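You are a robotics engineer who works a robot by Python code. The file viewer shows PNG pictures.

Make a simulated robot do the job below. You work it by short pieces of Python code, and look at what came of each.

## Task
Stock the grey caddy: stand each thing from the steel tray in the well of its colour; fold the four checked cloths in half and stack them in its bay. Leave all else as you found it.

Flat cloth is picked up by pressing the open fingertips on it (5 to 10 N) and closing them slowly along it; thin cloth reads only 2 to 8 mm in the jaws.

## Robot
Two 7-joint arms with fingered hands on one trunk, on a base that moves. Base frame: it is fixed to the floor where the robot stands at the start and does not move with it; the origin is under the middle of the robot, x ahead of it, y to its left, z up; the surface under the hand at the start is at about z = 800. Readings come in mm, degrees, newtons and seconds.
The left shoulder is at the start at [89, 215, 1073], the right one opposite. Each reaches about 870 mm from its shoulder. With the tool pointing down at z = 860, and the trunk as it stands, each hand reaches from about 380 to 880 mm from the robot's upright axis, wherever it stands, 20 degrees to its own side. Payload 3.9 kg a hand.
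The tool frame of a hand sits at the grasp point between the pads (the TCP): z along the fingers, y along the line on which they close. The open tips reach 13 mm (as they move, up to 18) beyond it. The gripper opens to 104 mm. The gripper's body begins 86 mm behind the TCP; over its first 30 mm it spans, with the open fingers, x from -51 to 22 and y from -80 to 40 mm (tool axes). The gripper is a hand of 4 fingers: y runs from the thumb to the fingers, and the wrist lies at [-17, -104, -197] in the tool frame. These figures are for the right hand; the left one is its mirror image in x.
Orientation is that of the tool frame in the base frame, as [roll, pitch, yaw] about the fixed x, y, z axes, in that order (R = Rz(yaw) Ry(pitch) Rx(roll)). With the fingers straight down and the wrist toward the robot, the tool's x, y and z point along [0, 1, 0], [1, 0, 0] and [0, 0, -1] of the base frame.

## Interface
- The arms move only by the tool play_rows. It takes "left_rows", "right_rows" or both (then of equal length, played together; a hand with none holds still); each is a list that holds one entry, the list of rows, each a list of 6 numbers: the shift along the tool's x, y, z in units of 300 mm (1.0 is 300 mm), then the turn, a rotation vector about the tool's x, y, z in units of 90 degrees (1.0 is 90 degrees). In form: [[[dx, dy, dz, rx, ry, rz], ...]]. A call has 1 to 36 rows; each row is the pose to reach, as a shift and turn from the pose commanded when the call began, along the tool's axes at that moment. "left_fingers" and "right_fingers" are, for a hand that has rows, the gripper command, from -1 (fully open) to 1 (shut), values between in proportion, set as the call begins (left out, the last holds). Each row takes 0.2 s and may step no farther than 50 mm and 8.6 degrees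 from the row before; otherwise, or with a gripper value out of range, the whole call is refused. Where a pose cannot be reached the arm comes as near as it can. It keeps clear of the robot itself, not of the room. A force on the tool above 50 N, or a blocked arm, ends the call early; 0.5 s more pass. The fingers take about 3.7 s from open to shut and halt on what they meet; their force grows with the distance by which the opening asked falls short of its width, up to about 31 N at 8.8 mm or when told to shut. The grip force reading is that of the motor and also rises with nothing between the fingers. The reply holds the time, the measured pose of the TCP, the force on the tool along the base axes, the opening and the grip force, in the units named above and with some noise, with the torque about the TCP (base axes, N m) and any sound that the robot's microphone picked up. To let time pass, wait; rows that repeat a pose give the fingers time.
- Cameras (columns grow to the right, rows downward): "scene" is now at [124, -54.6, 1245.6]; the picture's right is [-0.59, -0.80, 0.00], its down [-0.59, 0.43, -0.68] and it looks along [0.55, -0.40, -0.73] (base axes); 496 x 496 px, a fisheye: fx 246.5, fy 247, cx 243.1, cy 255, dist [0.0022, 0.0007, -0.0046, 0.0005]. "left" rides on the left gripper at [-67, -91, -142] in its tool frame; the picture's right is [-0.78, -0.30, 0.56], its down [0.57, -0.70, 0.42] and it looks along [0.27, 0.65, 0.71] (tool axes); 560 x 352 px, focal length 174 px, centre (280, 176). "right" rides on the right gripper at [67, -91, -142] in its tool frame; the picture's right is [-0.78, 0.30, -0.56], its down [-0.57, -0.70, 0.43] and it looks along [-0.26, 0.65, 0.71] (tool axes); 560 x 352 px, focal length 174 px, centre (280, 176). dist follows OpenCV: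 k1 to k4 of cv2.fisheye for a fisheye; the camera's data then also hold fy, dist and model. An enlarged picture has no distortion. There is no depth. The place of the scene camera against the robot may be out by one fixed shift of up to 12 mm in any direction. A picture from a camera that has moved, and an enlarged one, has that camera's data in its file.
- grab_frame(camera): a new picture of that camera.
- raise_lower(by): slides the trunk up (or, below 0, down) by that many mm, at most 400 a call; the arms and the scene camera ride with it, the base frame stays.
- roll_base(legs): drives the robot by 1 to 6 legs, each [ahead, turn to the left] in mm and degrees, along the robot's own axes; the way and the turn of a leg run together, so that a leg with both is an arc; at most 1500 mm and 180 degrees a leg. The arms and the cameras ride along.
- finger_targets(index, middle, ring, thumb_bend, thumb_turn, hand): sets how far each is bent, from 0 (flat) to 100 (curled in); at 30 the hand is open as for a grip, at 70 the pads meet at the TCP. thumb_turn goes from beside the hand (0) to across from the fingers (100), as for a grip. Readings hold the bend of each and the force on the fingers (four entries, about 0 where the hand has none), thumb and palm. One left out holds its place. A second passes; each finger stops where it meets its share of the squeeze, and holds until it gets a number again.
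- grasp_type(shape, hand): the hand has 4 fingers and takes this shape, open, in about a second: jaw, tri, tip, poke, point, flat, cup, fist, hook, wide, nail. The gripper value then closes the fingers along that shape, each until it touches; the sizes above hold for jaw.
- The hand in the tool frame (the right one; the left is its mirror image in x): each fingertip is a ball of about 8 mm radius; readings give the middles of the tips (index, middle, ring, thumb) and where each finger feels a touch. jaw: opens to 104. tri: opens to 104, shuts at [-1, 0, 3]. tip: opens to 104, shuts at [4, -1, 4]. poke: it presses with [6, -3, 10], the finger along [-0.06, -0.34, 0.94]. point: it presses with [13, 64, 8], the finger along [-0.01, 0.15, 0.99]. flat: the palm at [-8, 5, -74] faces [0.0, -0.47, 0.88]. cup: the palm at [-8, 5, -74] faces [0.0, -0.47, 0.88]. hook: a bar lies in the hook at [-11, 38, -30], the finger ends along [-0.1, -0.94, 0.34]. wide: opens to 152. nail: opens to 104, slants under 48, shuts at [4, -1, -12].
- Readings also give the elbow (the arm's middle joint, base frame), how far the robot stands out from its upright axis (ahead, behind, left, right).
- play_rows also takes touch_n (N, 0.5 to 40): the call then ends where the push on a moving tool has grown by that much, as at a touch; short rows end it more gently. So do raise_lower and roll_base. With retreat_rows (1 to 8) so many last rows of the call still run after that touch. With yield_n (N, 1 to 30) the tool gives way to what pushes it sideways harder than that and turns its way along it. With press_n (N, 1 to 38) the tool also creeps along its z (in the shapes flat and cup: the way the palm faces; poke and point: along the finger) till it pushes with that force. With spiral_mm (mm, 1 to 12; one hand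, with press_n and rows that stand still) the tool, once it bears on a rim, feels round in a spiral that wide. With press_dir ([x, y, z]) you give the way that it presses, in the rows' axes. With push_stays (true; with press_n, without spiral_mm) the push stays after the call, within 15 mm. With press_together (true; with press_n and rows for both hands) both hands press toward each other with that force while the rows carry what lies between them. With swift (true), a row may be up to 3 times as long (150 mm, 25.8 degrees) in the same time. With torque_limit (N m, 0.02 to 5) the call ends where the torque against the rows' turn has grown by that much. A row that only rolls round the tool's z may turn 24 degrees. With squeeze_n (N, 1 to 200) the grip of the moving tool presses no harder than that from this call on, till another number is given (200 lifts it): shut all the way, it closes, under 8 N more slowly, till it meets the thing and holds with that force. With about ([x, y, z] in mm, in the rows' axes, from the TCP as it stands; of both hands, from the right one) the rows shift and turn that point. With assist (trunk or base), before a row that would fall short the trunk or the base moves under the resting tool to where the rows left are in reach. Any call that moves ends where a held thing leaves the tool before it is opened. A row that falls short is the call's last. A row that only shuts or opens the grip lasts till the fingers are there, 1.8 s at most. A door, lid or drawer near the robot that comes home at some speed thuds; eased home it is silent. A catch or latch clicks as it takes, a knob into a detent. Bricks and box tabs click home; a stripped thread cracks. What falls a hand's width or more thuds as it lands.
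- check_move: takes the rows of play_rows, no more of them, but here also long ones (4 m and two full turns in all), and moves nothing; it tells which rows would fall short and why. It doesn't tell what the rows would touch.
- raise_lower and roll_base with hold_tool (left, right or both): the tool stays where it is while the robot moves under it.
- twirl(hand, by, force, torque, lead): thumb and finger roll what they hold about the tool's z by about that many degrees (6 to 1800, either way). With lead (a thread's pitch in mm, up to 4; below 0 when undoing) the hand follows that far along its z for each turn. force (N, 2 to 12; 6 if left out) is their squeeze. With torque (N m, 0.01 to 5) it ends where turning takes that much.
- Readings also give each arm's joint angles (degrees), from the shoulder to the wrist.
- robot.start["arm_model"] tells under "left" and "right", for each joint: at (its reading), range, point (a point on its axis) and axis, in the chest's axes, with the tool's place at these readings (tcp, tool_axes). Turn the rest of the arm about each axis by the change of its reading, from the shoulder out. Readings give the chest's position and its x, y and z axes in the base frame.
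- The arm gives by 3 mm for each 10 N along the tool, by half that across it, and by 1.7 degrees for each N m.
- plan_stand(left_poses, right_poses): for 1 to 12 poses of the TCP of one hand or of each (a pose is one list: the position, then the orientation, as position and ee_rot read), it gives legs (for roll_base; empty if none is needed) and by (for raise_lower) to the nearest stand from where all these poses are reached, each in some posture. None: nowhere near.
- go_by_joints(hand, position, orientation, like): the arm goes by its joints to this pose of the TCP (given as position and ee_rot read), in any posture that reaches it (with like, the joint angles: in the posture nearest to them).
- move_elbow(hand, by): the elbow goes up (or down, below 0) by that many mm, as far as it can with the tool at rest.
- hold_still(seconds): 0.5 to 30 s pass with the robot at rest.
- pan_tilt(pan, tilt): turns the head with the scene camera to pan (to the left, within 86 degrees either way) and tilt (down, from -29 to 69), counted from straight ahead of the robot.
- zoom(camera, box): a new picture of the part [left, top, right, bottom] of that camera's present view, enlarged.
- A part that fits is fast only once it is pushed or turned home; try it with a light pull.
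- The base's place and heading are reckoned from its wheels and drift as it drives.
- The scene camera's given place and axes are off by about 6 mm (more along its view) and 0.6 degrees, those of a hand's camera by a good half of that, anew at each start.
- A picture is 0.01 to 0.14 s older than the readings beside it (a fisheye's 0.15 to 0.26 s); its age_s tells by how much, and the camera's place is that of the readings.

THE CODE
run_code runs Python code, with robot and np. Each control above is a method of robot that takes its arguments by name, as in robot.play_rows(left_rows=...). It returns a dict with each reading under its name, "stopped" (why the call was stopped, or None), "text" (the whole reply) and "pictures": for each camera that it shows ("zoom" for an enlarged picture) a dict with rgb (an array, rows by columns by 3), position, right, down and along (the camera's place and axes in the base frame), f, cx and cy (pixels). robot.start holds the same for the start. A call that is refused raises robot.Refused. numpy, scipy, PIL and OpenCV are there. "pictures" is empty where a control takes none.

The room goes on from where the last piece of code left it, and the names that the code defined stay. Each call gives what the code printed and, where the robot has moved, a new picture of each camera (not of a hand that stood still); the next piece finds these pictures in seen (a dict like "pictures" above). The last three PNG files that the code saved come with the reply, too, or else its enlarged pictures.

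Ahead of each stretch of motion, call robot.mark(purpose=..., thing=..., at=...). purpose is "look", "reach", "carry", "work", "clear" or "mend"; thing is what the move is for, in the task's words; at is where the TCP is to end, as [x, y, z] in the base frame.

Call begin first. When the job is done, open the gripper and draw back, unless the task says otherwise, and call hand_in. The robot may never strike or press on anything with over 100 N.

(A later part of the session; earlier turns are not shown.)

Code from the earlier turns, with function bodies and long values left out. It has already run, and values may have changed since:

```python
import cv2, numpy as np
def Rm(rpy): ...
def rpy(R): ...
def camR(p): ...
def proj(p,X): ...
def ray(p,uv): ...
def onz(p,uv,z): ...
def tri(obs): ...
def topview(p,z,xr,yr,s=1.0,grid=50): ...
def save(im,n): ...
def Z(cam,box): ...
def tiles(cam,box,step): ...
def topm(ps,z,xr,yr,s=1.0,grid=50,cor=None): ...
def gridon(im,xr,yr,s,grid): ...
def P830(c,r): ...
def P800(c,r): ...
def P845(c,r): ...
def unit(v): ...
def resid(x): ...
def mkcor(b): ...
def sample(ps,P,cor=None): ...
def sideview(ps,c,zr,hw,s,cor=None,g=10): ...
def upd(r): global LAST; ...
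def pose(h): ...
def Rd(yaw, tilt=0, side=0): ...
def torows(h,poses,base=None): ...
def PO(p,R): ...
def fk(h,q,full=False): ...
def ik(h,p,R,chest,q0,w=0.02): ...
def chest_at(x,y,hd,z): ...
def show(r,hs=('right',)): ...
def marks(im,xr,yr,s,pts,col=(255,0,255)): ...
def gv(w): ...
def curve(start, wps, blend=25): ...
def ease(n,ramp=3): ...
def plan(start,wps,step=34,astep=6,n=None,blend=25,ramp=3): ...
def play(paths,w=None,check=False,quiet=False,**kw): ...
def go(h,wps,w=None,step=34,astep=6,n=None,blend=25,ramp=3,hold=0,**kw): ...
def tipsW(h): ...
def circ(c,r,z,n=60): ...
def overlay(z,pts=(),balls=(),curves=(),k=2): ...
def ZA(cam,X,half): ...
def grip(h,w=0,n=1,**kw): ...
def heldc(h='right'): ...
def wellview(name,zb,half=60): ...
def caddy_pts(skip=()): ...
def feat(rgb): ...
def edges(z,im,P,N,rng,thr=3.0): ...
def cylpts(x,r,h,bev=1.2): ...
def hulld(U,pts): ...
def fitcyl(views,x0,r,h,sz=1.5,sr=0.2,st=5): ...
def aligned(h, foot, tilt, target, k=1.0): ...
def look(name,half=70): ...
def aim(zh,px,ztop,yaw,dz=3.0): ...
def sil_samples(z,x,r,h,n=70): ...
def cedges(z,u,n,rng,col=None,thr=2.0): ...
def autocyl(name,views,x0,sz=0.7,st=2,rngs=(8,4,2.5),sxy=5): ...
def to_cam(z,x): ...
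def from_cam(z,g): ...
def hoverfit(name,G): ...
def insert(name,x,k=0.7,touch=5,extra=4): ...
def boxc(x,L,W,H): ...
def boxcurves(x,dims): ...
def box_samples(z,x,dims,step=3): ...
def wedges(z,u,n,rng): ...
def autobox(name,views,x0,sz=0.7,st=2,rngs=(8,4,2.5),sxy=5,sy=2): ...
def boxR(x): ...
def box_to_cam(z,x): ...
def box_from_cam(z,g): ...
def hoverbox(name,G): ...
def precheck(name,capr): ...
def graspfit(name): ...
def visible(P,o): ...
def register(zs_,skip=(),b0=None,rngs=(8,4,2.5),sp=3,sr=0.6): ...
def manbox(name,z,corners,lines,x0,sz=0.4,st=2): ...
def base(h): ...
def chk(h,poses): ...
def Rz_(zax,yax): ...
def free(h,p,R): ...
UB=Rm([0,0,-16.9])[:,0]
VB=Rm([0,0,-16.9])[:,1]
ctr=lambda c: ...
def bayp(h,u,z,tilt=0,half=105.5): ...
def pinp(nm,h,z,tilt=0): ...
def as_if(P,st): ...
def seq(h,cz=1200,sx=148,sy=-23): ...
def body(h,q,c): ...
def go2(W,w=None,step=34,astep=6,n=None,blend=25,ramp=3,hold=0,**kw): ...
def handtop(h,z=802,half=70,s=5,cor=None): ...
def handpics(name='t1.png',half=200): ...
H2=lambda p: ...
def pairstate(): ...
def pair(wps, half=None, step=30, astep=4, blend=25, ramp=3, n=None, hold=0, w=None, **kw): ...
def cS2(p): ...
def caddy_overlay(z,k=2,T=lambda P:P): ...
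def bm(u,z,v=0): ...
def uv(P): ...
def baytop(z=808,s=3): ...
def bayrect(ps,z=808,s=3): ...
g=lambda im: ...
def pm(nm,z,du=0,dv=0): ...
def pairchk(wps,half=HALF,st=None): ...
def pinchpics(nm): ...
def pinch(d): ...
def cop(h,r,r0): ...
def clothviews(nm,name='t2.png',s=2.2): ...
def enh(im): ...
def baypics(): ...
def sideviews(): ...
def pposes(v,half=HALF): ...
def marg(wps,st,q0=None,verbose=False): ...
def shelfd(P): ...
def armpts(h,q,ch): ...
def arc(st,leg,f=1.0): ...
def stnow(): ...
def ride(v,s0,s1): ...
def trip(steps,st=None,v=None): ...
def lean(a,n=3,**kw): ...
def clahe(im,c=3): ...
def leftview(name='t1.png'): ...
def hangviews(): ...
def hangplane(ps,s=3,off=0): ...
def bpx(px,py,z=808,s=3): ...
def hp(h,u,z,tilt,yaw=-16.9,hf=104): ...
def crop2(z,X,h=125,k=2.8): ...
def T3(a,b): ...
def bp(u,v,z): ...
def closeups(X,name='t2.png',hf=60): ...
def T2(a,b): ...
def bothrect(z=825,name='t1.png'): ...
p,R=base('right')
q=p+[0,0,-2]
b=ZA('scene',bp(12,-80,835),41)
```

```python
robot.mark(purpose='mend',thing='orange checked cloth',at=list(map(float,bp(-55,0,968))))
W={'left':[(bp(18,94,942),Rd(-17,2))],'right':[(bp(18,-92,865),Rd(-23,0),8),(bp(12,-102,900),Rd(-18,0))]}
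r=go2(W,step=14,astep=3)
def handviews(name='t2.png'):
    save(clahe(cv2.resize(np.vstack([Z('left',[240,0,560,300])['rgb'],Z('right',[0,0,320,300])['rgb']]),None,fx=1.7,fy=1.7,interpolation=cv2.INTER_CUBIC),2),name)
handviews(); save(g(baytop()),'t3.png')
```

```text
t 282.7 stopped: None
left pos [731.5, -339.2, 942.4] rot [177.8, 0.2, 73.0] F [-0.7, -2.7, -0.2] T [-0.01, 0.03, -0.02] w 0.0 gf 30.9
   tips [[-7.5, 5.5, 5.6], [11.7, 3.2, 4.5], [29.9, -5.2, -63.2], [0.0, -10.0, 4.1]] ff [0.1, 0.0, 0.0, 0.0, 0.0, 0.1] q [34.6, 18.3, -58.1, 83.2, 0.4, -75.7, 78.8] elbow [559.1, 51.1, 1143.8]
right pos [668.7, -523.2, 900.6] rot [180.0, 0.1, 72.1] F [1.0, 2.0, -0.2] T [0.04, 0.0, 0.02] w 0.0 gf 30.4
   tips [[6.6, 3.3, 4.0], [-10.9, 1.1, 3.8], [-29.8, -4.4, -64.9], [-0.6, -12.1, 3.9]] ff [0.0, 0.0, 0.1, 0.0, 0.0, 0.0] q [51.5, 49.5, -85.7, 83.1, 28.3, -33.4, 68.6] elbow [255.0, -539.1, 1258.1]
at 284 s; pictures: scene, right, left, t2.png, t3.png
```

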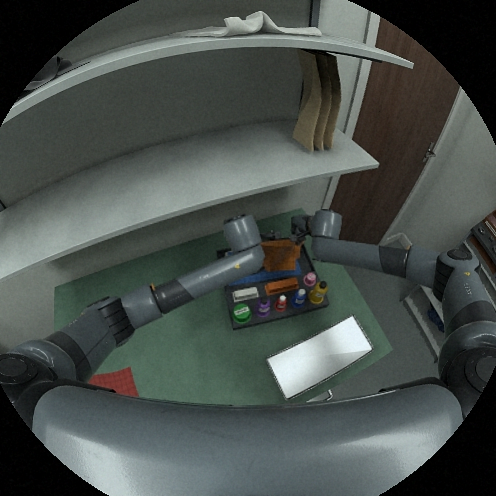

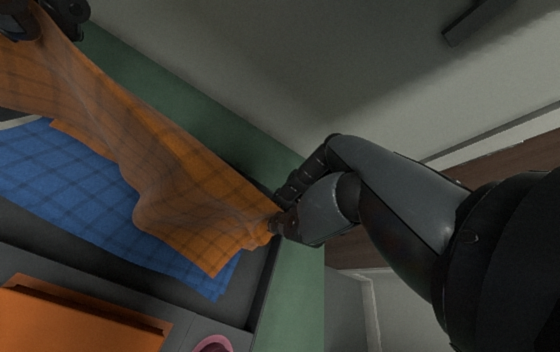

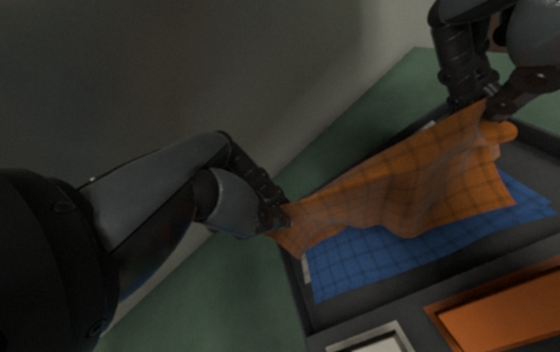

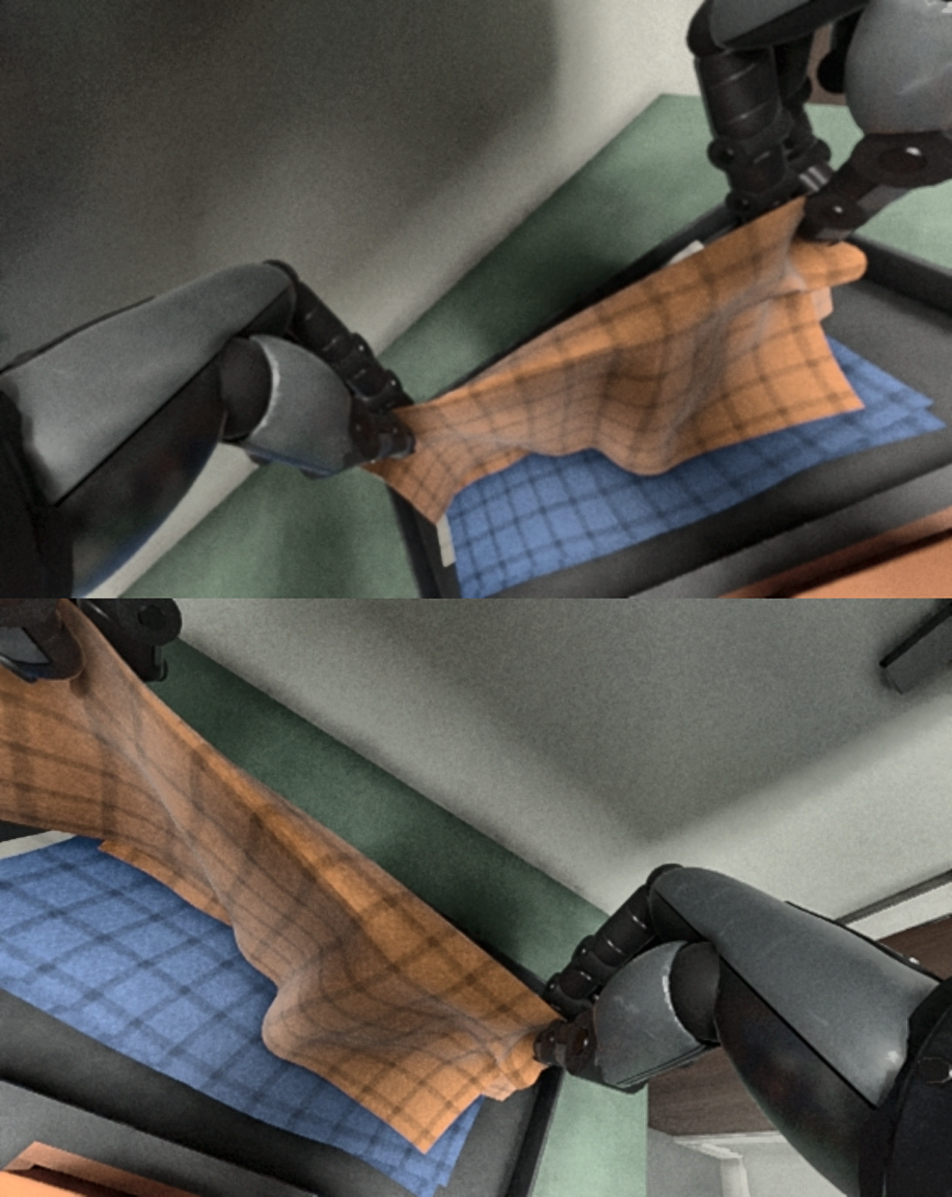

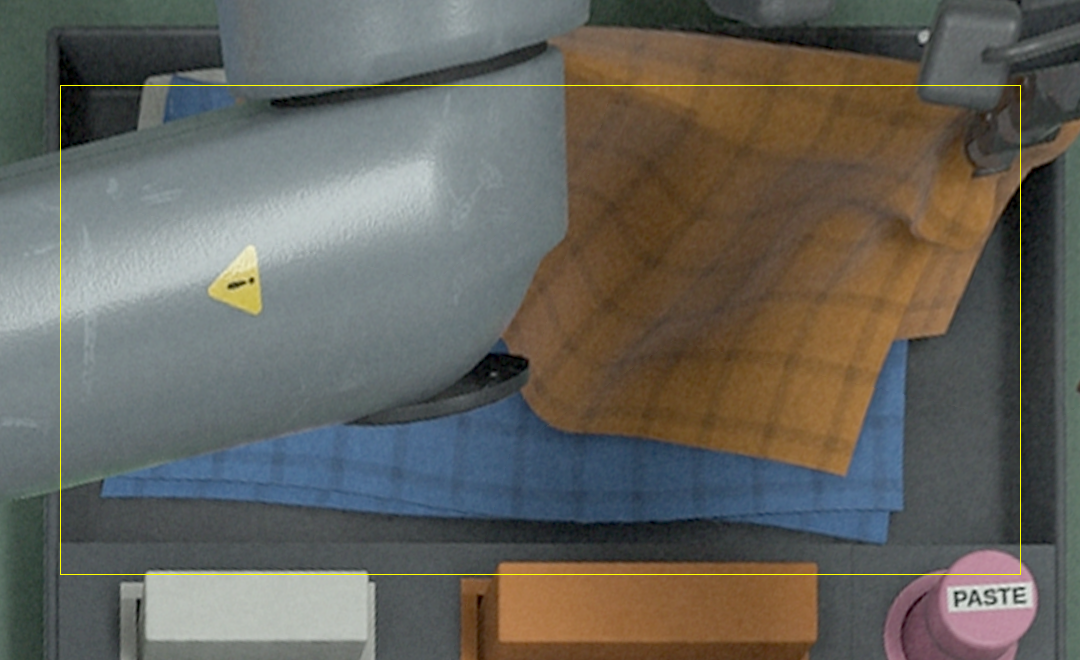

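```python
W={'left':[(bp(-14,102,964),Rd(-17,4)),(bp(-52,112,988),Rd(-17,0))],'right':[(bp(-12,-90,936),Rd(-17,0)),(bp(-52,-79,962),Rd(-17,0))]}
go2(W,step=16,astep=3,check=True)
r=go2(W,step=16,astep=3)
handviews(); save(g(baytop()),'t3.png')
```

```text
every row is in reach
left fingertips at the last pose, as now bent (base frame): [[673.0, -309.0, 983.0], [676.0, -291.0, 984.0], [674.0, -271.0, 1052.0], [660.0, -298.0, 984.0]]
right fingertips at the last pose, as now bent (base frame): [[619.0, -479.0, 958.0], [612.0, -496.0, 958.0], [601.0, -512.0, 1027.0], [602.0, -482.0, 959.0]]
t 286.1 stopped: None
left pos [670.3, -300.8, 988.3] rot [179.8, 0.1, 72.8] F [0.0, -0.7, -0.1] T [-0.04, 0.02, -0.04] w 0.0 gf 30.6
   tips [[-7.5, 5.5, 5.6], [11.7, 3.2, 4.5], [29.9, -5.2, -63.2], [0.0, -10.0, 4.1]] ff [0.1, 0.0, 0.1, 0.1, 0.0, 0.1] q [27.5, 22.2, -56.7, 103.5, -1.2, -89.2, 77.0] elbow [544.9, 89.1, 1129.1]
right pos [614.0, -484.6, 962.0] rot [-180.0, 0.2, 73.0] F [0.0, 0.2, -0.5] T [0.07, -0.07, 0.05] w 0.0 gf 30.8
   tips [[6.6, 3.3, 4.0], [-10.9, 1.1, 3.8], [-29.8, -4.4, -64.9], [-0.6, -12.1, 3.9]] ff [0.1, 0.1, 0.0, 0.1, 0.0, 0.1] q [50.6, 63.3, -84.2, 107.4, 24.1, -42.7, 74.0] elbow [202.9, -565.9, 1295.9]
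at 287 s; pictures: scene, right, left, t2.png, t3.png
```

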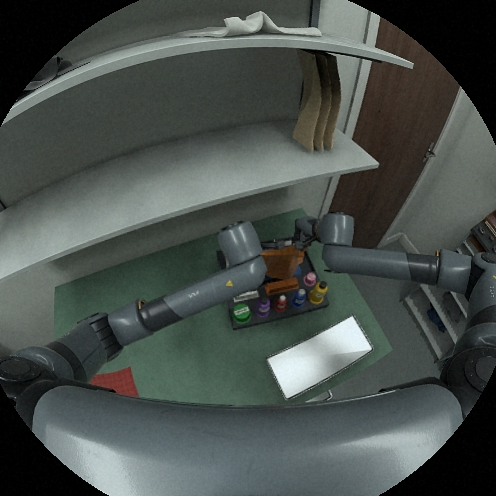

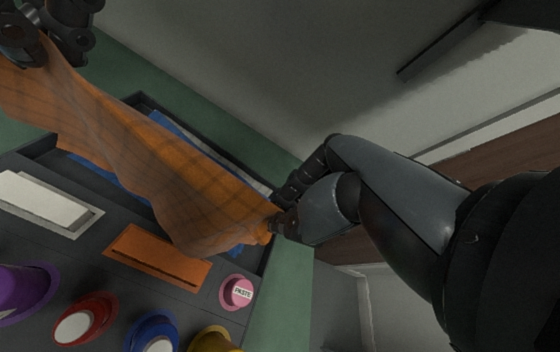

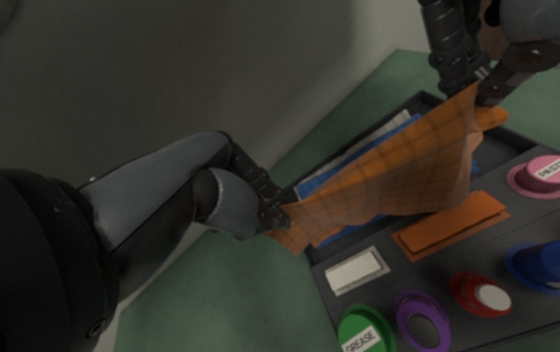

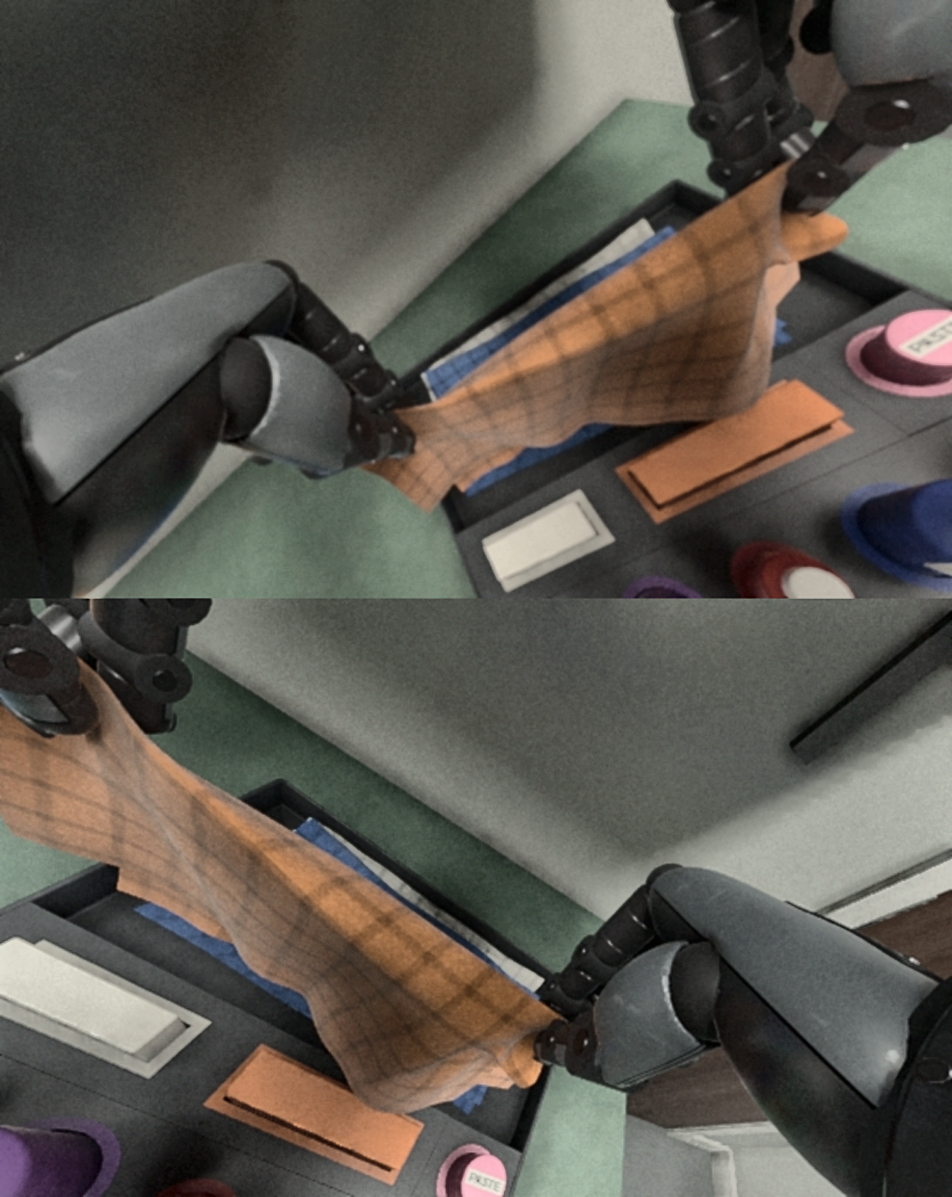

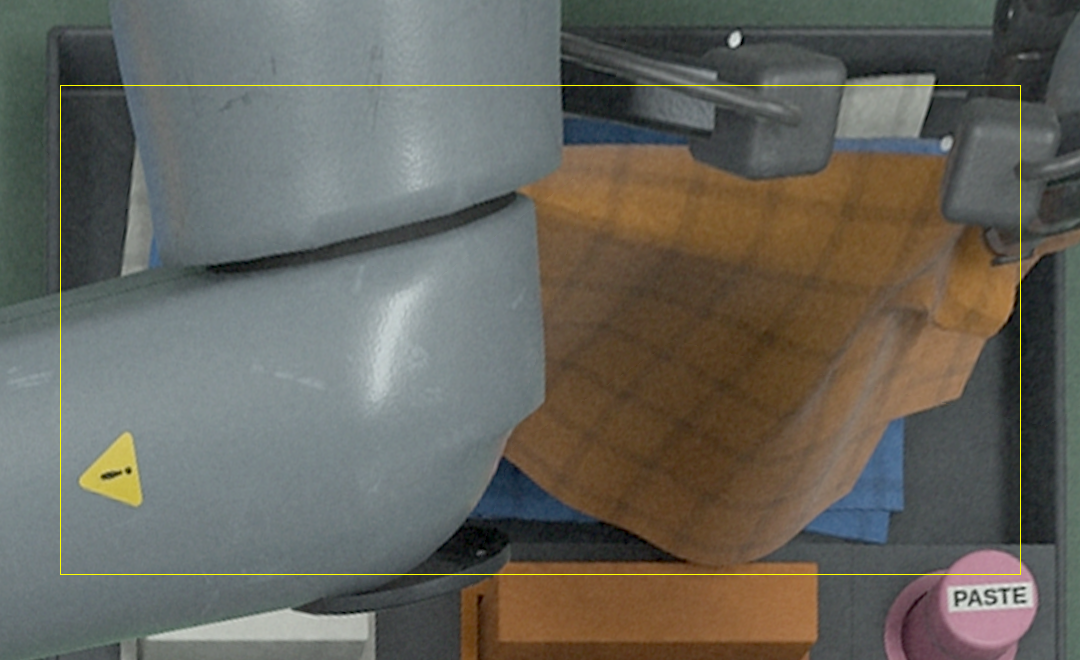

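```python
zl,zr=closeups(bp(-58,-95,915),'t1.png',hf=60)
b=ZA('scene',bp(-60,-80,900),41)
save(clahe(crop2(b,bp(-60,-80,900),200,2.2),2),'t2.png')
```

```text
at 287 s; pictures: t1.png, t2.png
```

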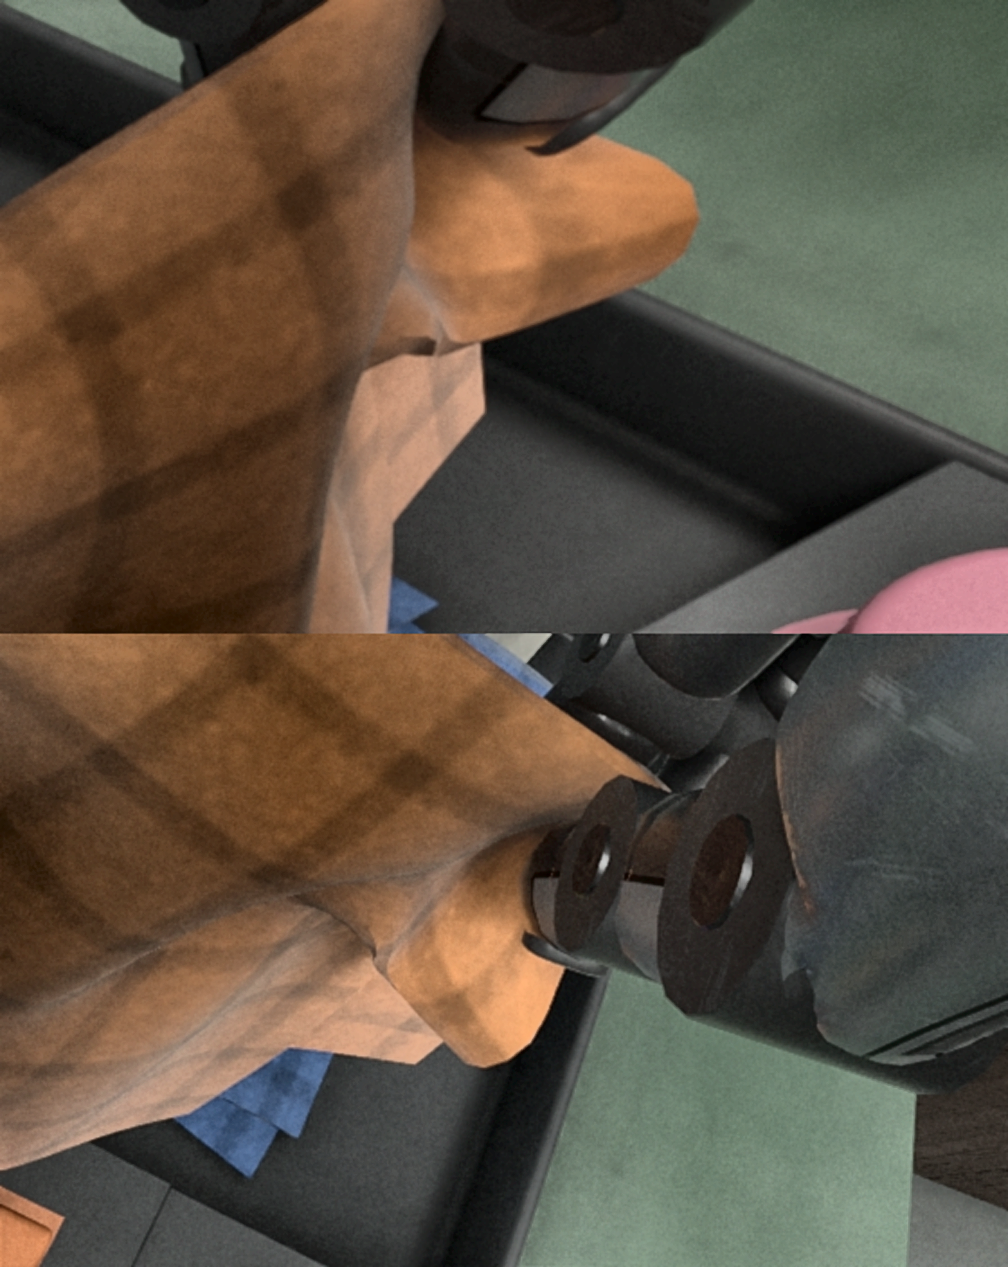

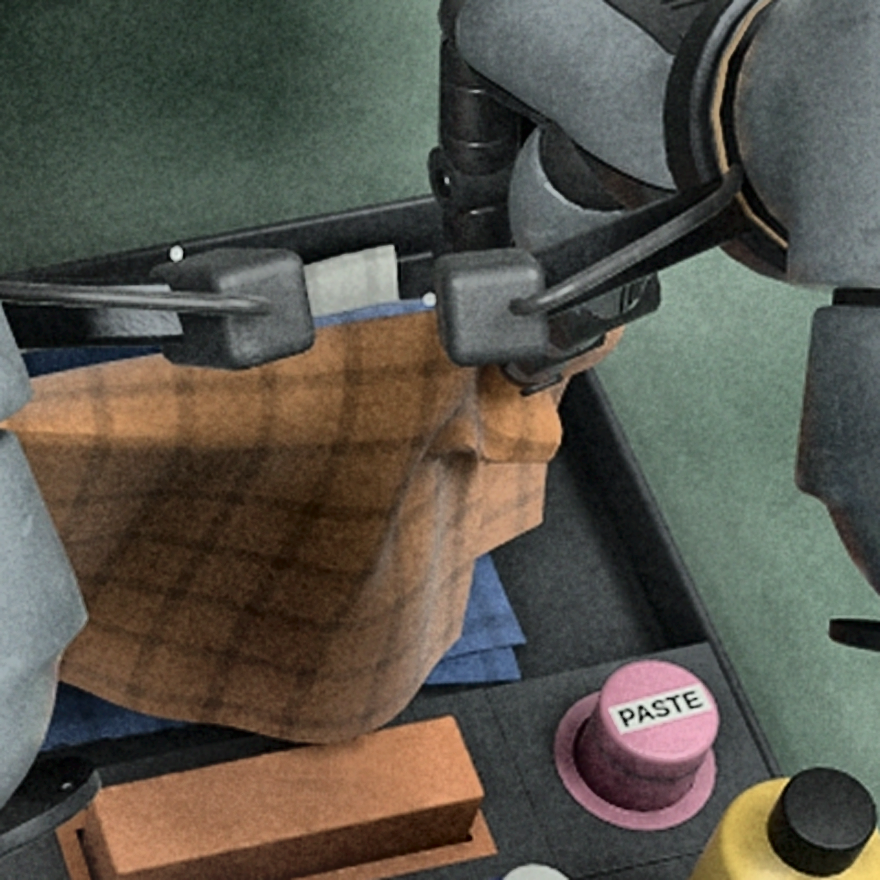

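```python
sc=cS2(robot.grab_frame(camera='scene')['pictures']['scene'])
def sray(px,py): return (sc,proj(sc,bpx(px,py)))
X,e=tri([(zl,np.array([485,410])/1.8),(zr,np.array([415,1063-634])/1.8),sray(960,398)]); print('bottom right corner',uv(X),e)
X,e=tri([(zr,np.array([188,1113-634])/1.8),sray(850,490)]); print('top right corner',uv(X),e)
ZL=Z('left',[240,0,560,300]); ZR=Z('right',[0,0,320,300])
X,e=tri([(ZR,np.array([385,1112-598])/1.7),(ZL,np.array([745,415])/1.7),sray(730,565)]); print('bulge',uv(X),e)
for z in (860,850,840): print(z,'bottom left corner',uv(onz(ZR,np.array([118,890-598])/1.7,z)),'hem',uv(onz(ZR,np.array([225,940-598])/1.7,z)))
for z in (890,880,870): print(z,'top left corner',uv(onz(ZL,np.array([430,512])/1.7,z)))
```

```text
bottom right corner [ -57.1 -109.5  871.2] [6.7, 6.8, 3.4]
top right corner [-88.2 -74.8 876.7] [2.4, 2.4]
bulge [-102.2  -43.6  856.9] [4.5, 6.0, 3.6]
860 bottom left corner [-71.2 133.8 860. ] hem [-66.8  83.9 860. ]
850 bottom left corner [-68.3 139.8 850. ] hem [-63.7  87.8 850. ]
840 bottom left corner [-65.4 145.8 840. ] hem [-60.6  91.7 840. ]
890 top left corner [-68.7 155.4 890. ]
880 top left corner [-65.6 160.  880. ]
870 top left corner [-62.5 164.6 870. ]
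at 287 s; pictures: 1260_zoom.png, 1261_zoom.png
```

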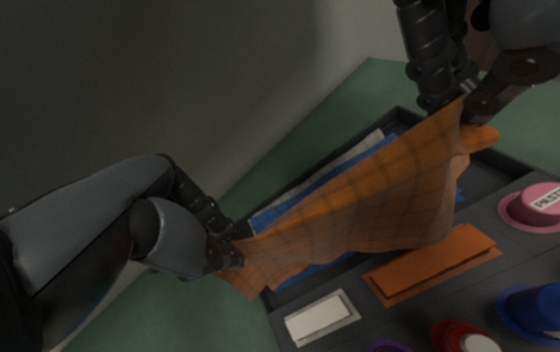

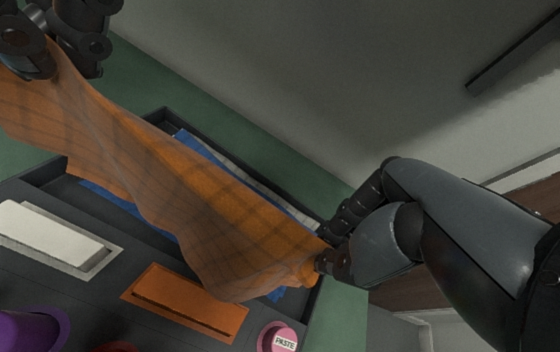

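```python
robot.mark(purpose='mend',thing='orange checked cloth',at=list(map(float,bp(42,9,848))))
def wp(u,v,z,t,yaw=-17): return (bp(u,v,z),Rd(yaw,t))
W={'left':[wp(-44,105,955,0),wp(-22,104,915,-3,-19),wp(16,104,880,-9,-21),wp(52,104,852,-14,-22)],
   'right':[wp(-45,-85,930,0),wp(-41,-86,898,-3,-19),wp(-9,-86,868,-9,-21),wp(29,-86,846,-16,-22)]}
go2(W,step=14,astep=3,check=True)
r=go2(W,step=14,astep=3)
handviews(); save(g(baytop()),'t3.png')
```

```text
every row is in reach
left fingertips at the last pose, as now bent (base frame): [[768.0, -347.0, 846.0], [773.0, -330.0, 848.0], [788.0, -315.0, 916.0], [757.0, -335.0, 851.0]]
right fingertips at the last pose, as now bent (base frame): [[694.0, -509.0, 841.0], [685.0, -525.0, 841.0], [690.0, -548.0, 910.0], [677.0, -512.0, 846.0]]
t 290.1 stopped: None
left pos [767.5, -339.3, 852.3] rot [-166.3, 0.2, 67.7] F [-0.3, -1.3, 0.3] T [-0.04, 0.02, -0.01] w 0.0 gf 30.8
   tips [[-7.5, 5.5, 5.6], [11.7, 3.2, 4.5], [29.9, -5.2, -63.2], [0.3, -11.4, 3.8]] ff [0.0, 0.1, 0.1, 0.1, 0.1, 0.0] q [43.2, 9.9, -55.7, 52.2, 22.2, -60.1, 60.8] elbow [560.9, -9.0, 1166.0]
right pos [689.4, -514.9, 845.0] rot [-163.7, 0.3, 68.2] F [0.3, 0.6, -0.1] T [0.08, -0.04, 0.04] w 0.0 gf 31.0
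   tips [[6.6, 3.3, 4.0], [-10.9, 1.1, 3.8], [-29.8, -4.4, -64.9], [-1.3, -11.8, 2.8]] ff [0.0, 0.1, 0.1, 0.0, 0.0, 0.0] q [59.1, 29.9, -90.4, 55.5, 64.5, -39.4, 44.4] elbow [341.0, -479.1, 1244.0]
at 291 s; pictures: scene, right, left, t2.png, t3.png
```

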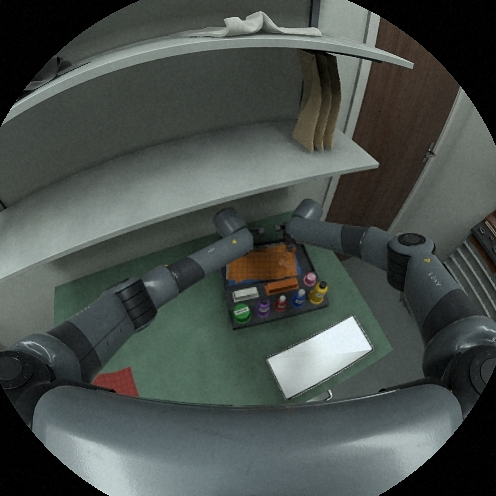

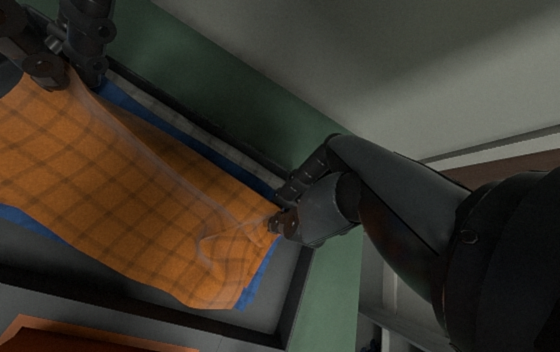

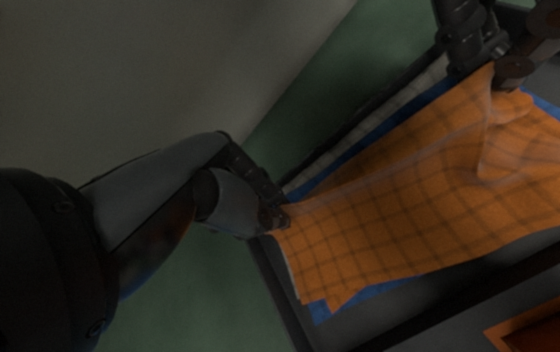

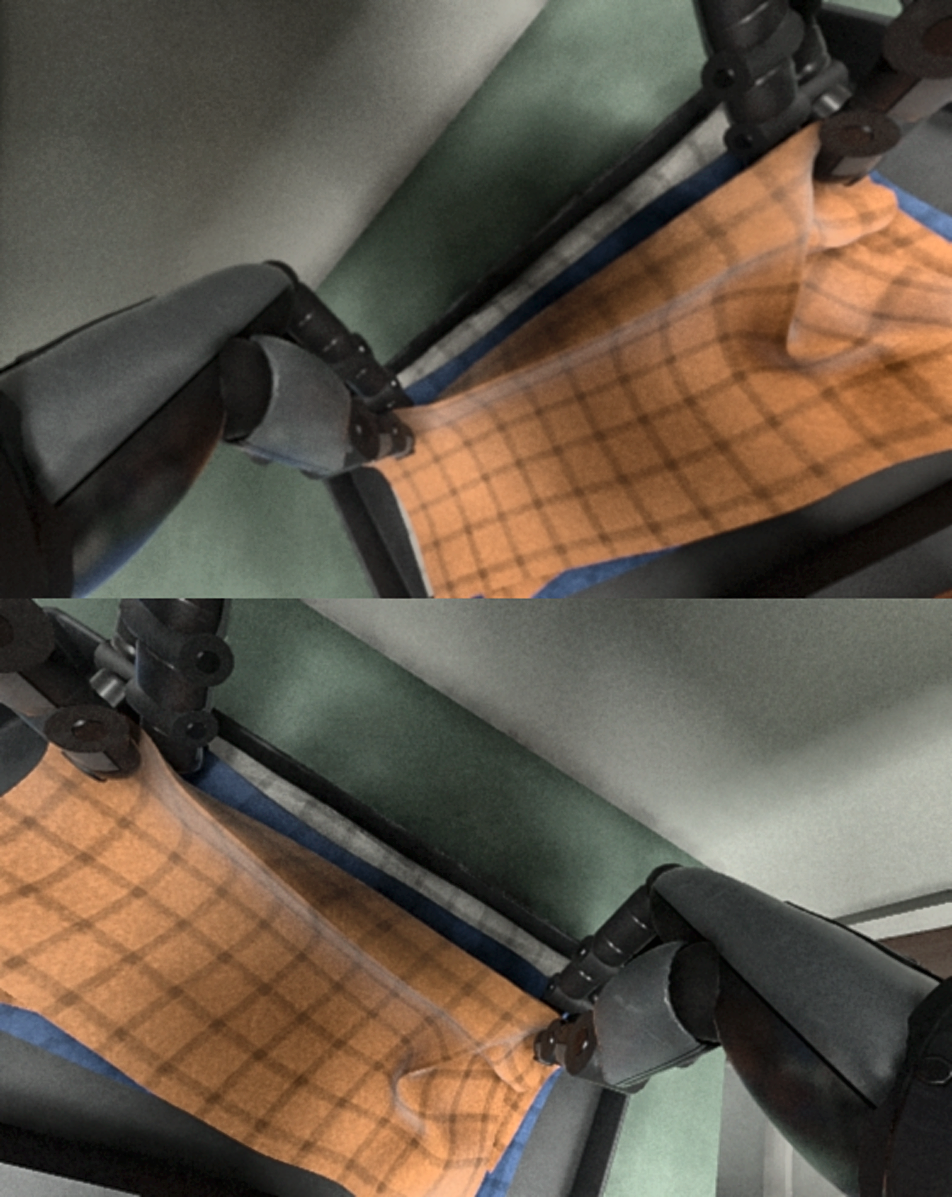

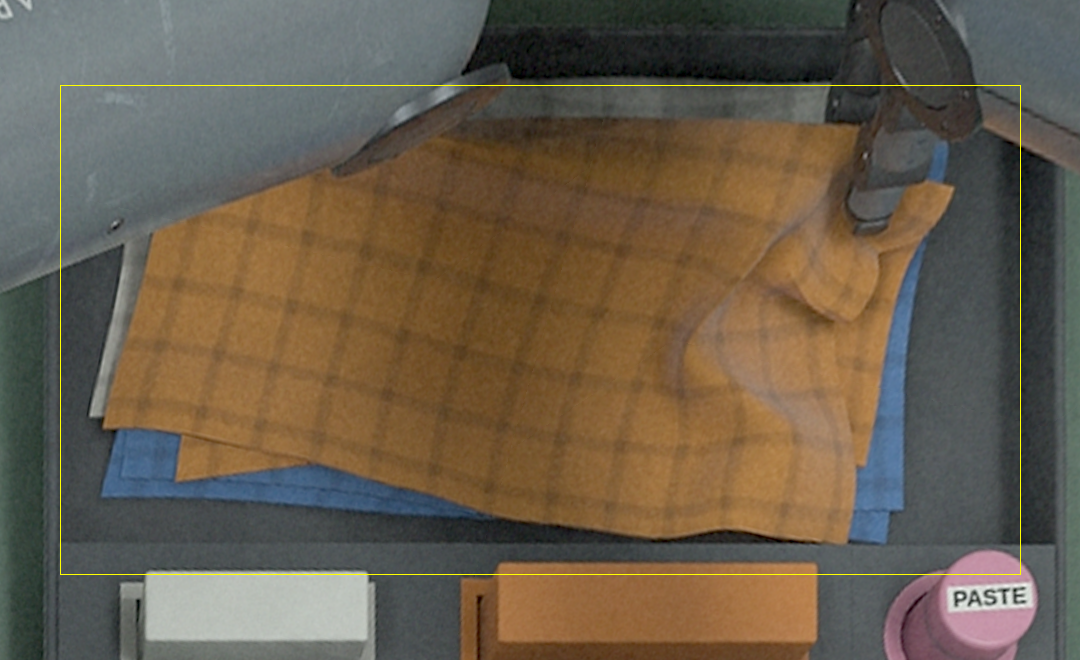

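```python
p,R=base('right')
hold=[(p+[0,0,dz]+du*UB,R) for dz,du in ((0,1),(1,3),(2,5),(3,7),(5,9))]
ps=hold+plan(hold[-1],[(p+[0,0,48]+20*UB-14*VB,Rd(-19,-8))],step=14,astep=4,n=5,ramp=2)
r=play({'right':ps},w=27)
handviews(); save(g(baytop()),'t3.png')
```

```text
t 296.2 stopped: None
right pos [704.1, -534.8, 893.2] rot [-171.7, 0.0, 70.9] F [-0.2, -0.7, -0.1] T [0.08, -0.04, 0.04] w 26.8 gf 0.0
   tips [[9.0, 21.7, 3.5], [-10.7, 21.9, 4.7], [-30.3, -7.3, -54.5], [0.1, -22.7, 3.1]] ff [0.0, 0.0, 0.1, 0.1, 0.1, 0.0] q [60.9, 39.2, -90.6, 67.3, 55.2, -35.2, 51.3] elbow [317.9, -511.9, 1269.1]
at 297 s; pictures: scene, right, t2.png, t3.png
```

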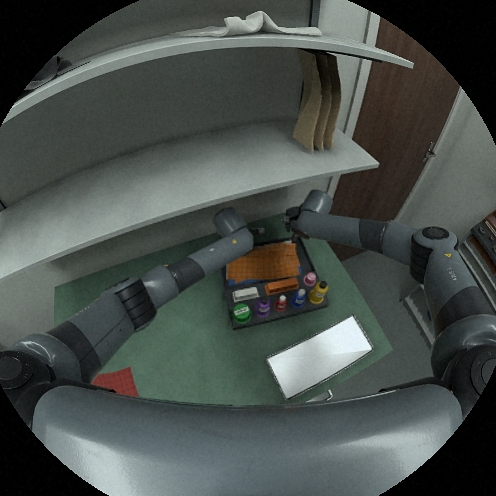

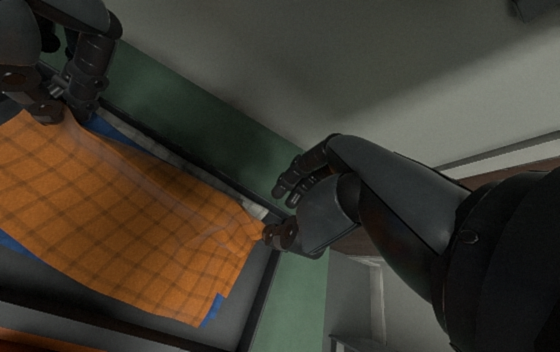

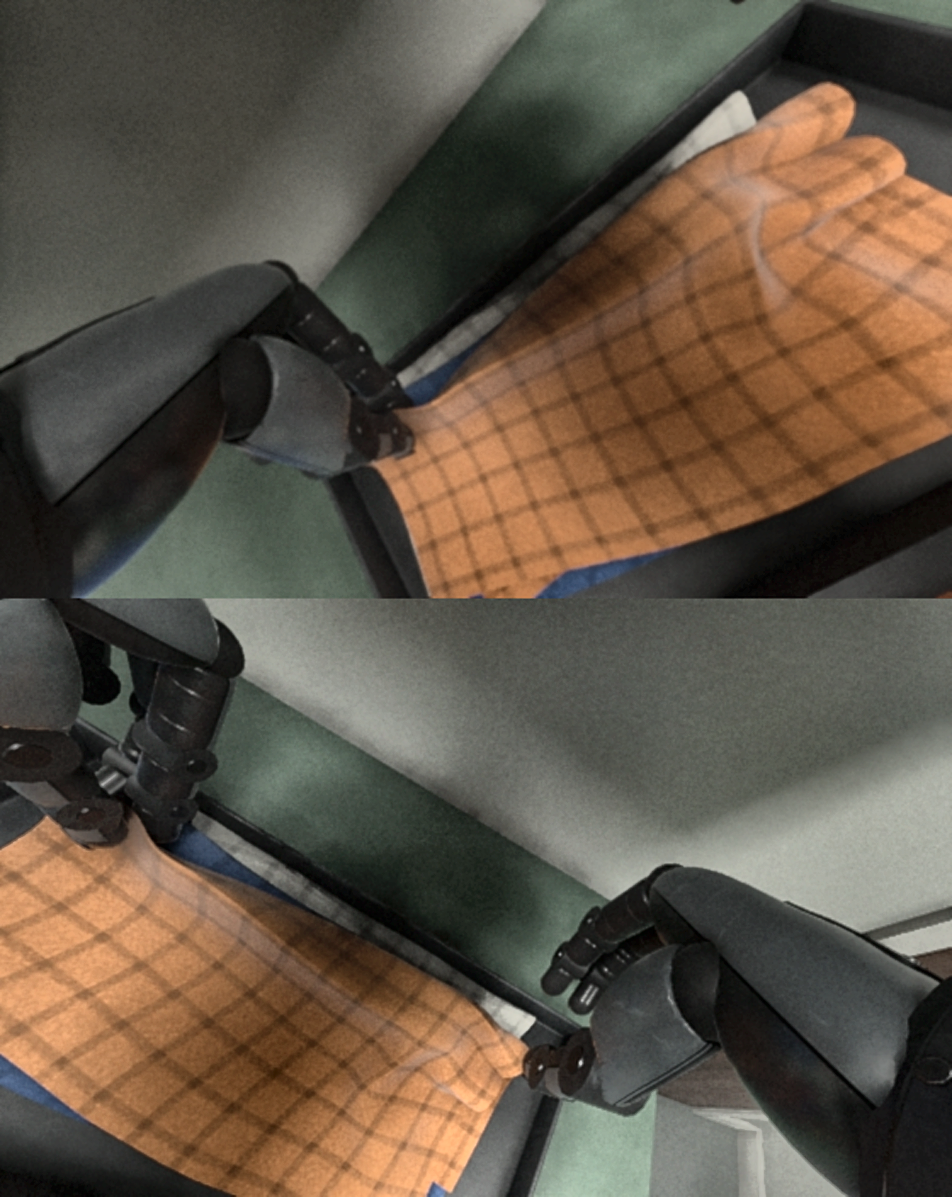

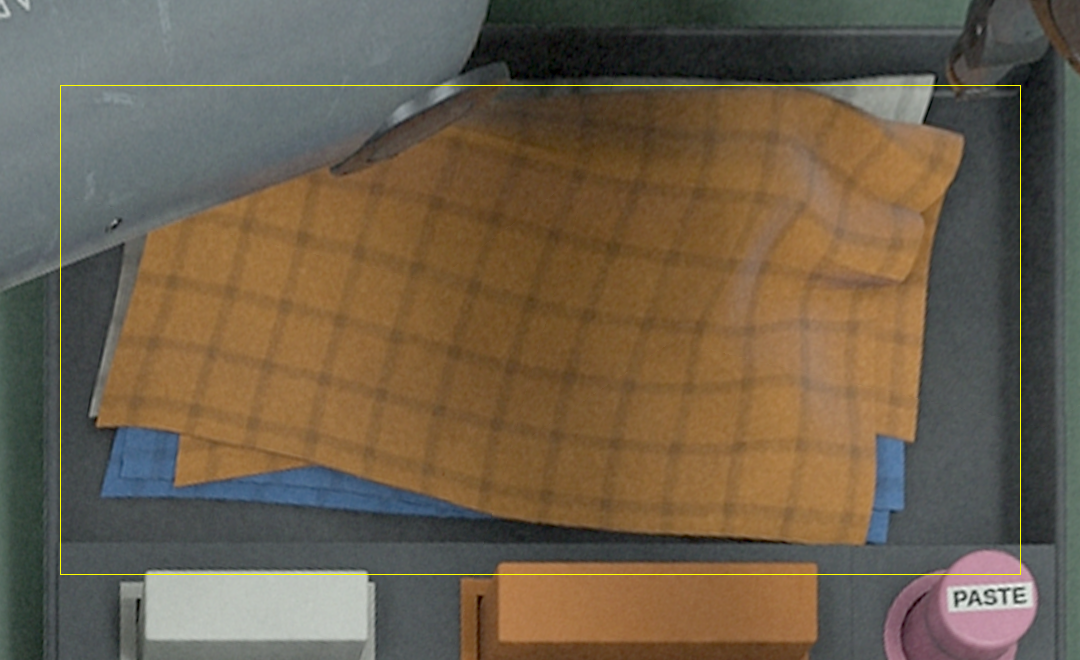

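```python
zl,zr=closeups(bp(35,-100,828),'t1.png',hf=55)
b=ZA('scene',bp(20,-95,828),41)
save(clahe(crop2(b,bp(20,-95,828),130,3.2),2),'t2.png')
print([uv(np.array(p['position'])) for p in (zl,zr)])
```

```text
[array([  -7.4,   41.9, 1012. ]), array([ -17.9,  -31.5, 1047.2])]
at 301 s; pictures: t1.png, t2.png
```

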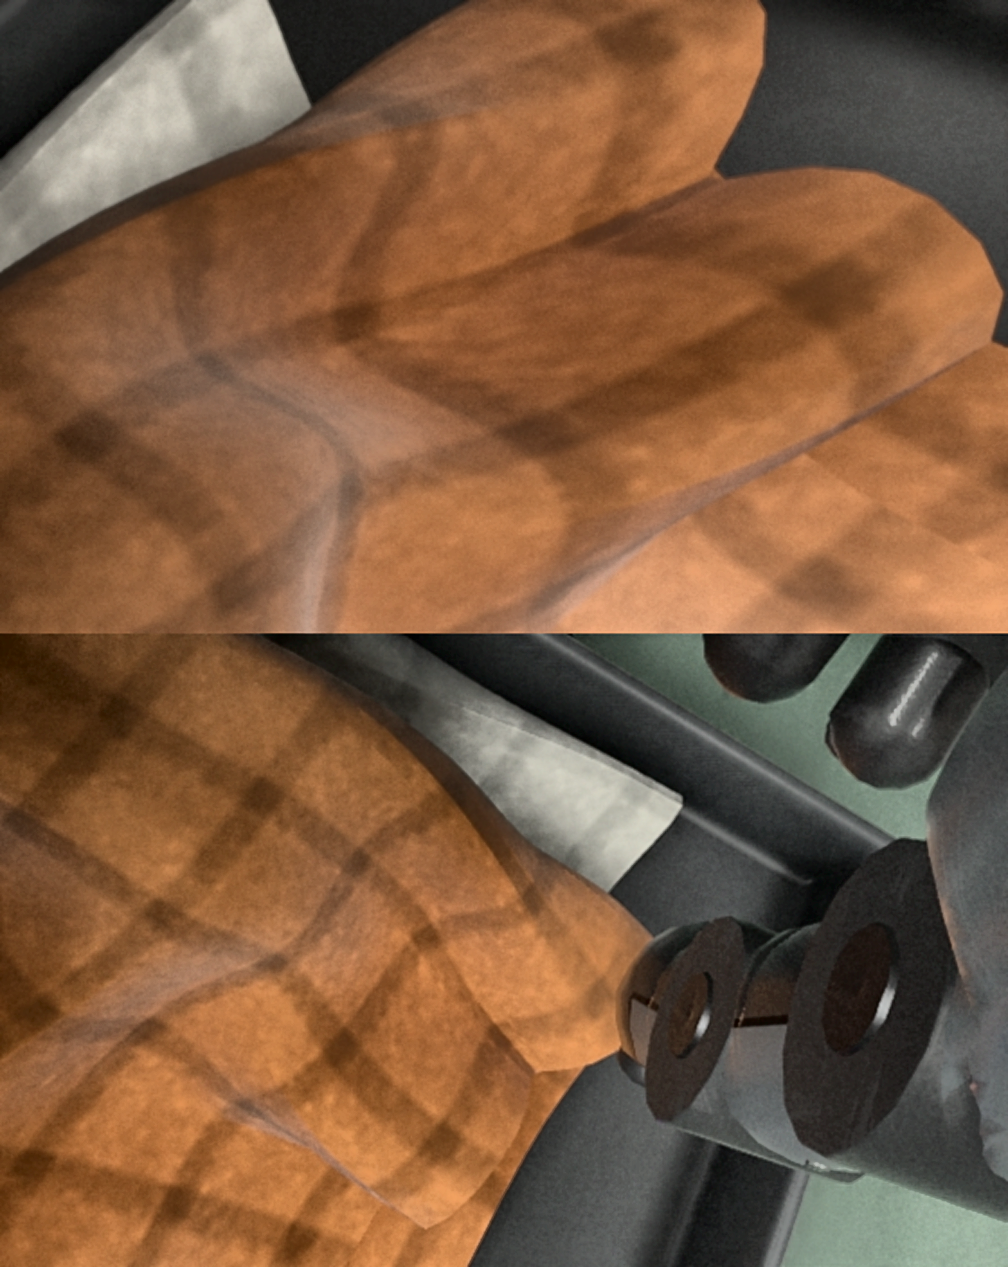

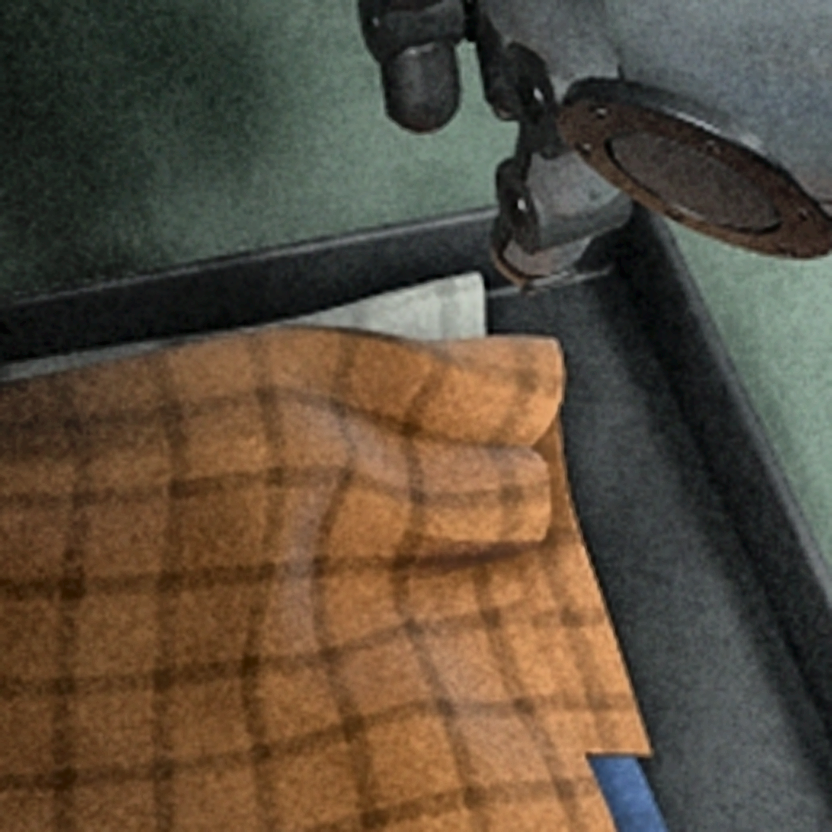

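```python
for nm,a,b in [('8 v13',(828,295),(440,1150)),('8 v12',(535,440),(337,1053)),('8 v11',(350,490),(275,965)),('7 v13',(600,238),(503,1030)),('7 v12',(355,325),(428,935)),('7 v11',(205,365),(358,863)),('7 v10',(90,438),(262,800)),('valley edge',(722,178),(533,1075)),('6 v12',(420,110),(530,895)),('6 v13',(640,45),(600,1000)),('10 v13',(820,588),(300,1255)),('8 v10',(235,590),(160,918))]:
    print(nm,T2(a,b))
```

```text
8 v13 (array([ 12.2, -97.4, 845.5]), 5.6)
8 v12 (array([ 16.9, -80.7, 843.6]), 5.5)
8 v11 (array([ 21.7, -67.9, 848.3]), 5.4)
7 v13 (array([  28.7, -100.9,  838.1]), 4.7)
7 v12 (array([ 34.8, -85.2, 840.1]), 5.1)
7 v11 (array([ 36.8, -70.4, 849.6]), 5.7)
7 v10 (array([ 35.2, -55.1, 859.1]), 5.5)
valley edge (array([  25.4, -106.2,  840.9]), 5.2)
6 v12 (array([ 41.7, -91.1, 854.3]), 4.9)
6 v13 (array([  36.7, -108.7,  846.2]), 5.2)
10 v13 (array([ -3.3, -92.6, 826.4]), 5.7)
8 v10 (array([ 19.3, -52.5, 855.9]), 5.4)
at 301 s; pictures: none, as the robot has not moved
```

```python
p,R=base('left')
pre=[(p+[0,0,-3]+1*UB,R),(p+[0,0,-7]+2*UB,Rd(-21,-17)),(p+[0,0,-9]+2*UB,Rd(-20,-19))]
r=play({'left':pre},quiet=True)
p,R=base('left')
hold=[(p+[0,0,dz],R) for dz in (1,2,4,6,8)]
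ps=hold+plan(hold[-1],[(p+[0,0,45]+10*UB,Rd(-18,-14))],step=14,astep=4,n=5,ramp=2)
r=play({'left':ps},w=22)
bothrect(822); handviews(); save(g(baytop()),'t3.png')
```

```text
t 304.9 stopped: None
left pos [778.7, -342.2, 888.6] rot [-165.8, 0.3, 71.9] F [0.0, 0.4, -0.1] T [-0.06, -0.01, -0.01] w 22.8 gf 0.0
   tips [[-7.8, 19.5, 4.4], [10.3, 18.9, 4.0], [30.0, -7.8, -53.6], [0.4, -19.9, 3.1]] ff [0.1, 0.1, 0.0, 0.0, 0.0, 0.0] q [45.1, 11.9, -54.0, 56.8, 23.7, -66.4, 63.5] elbow [572.7, -6.0, 1174.8]
at 305 s; pictures: scene, left, t1.png, t2.png, t3.png
```

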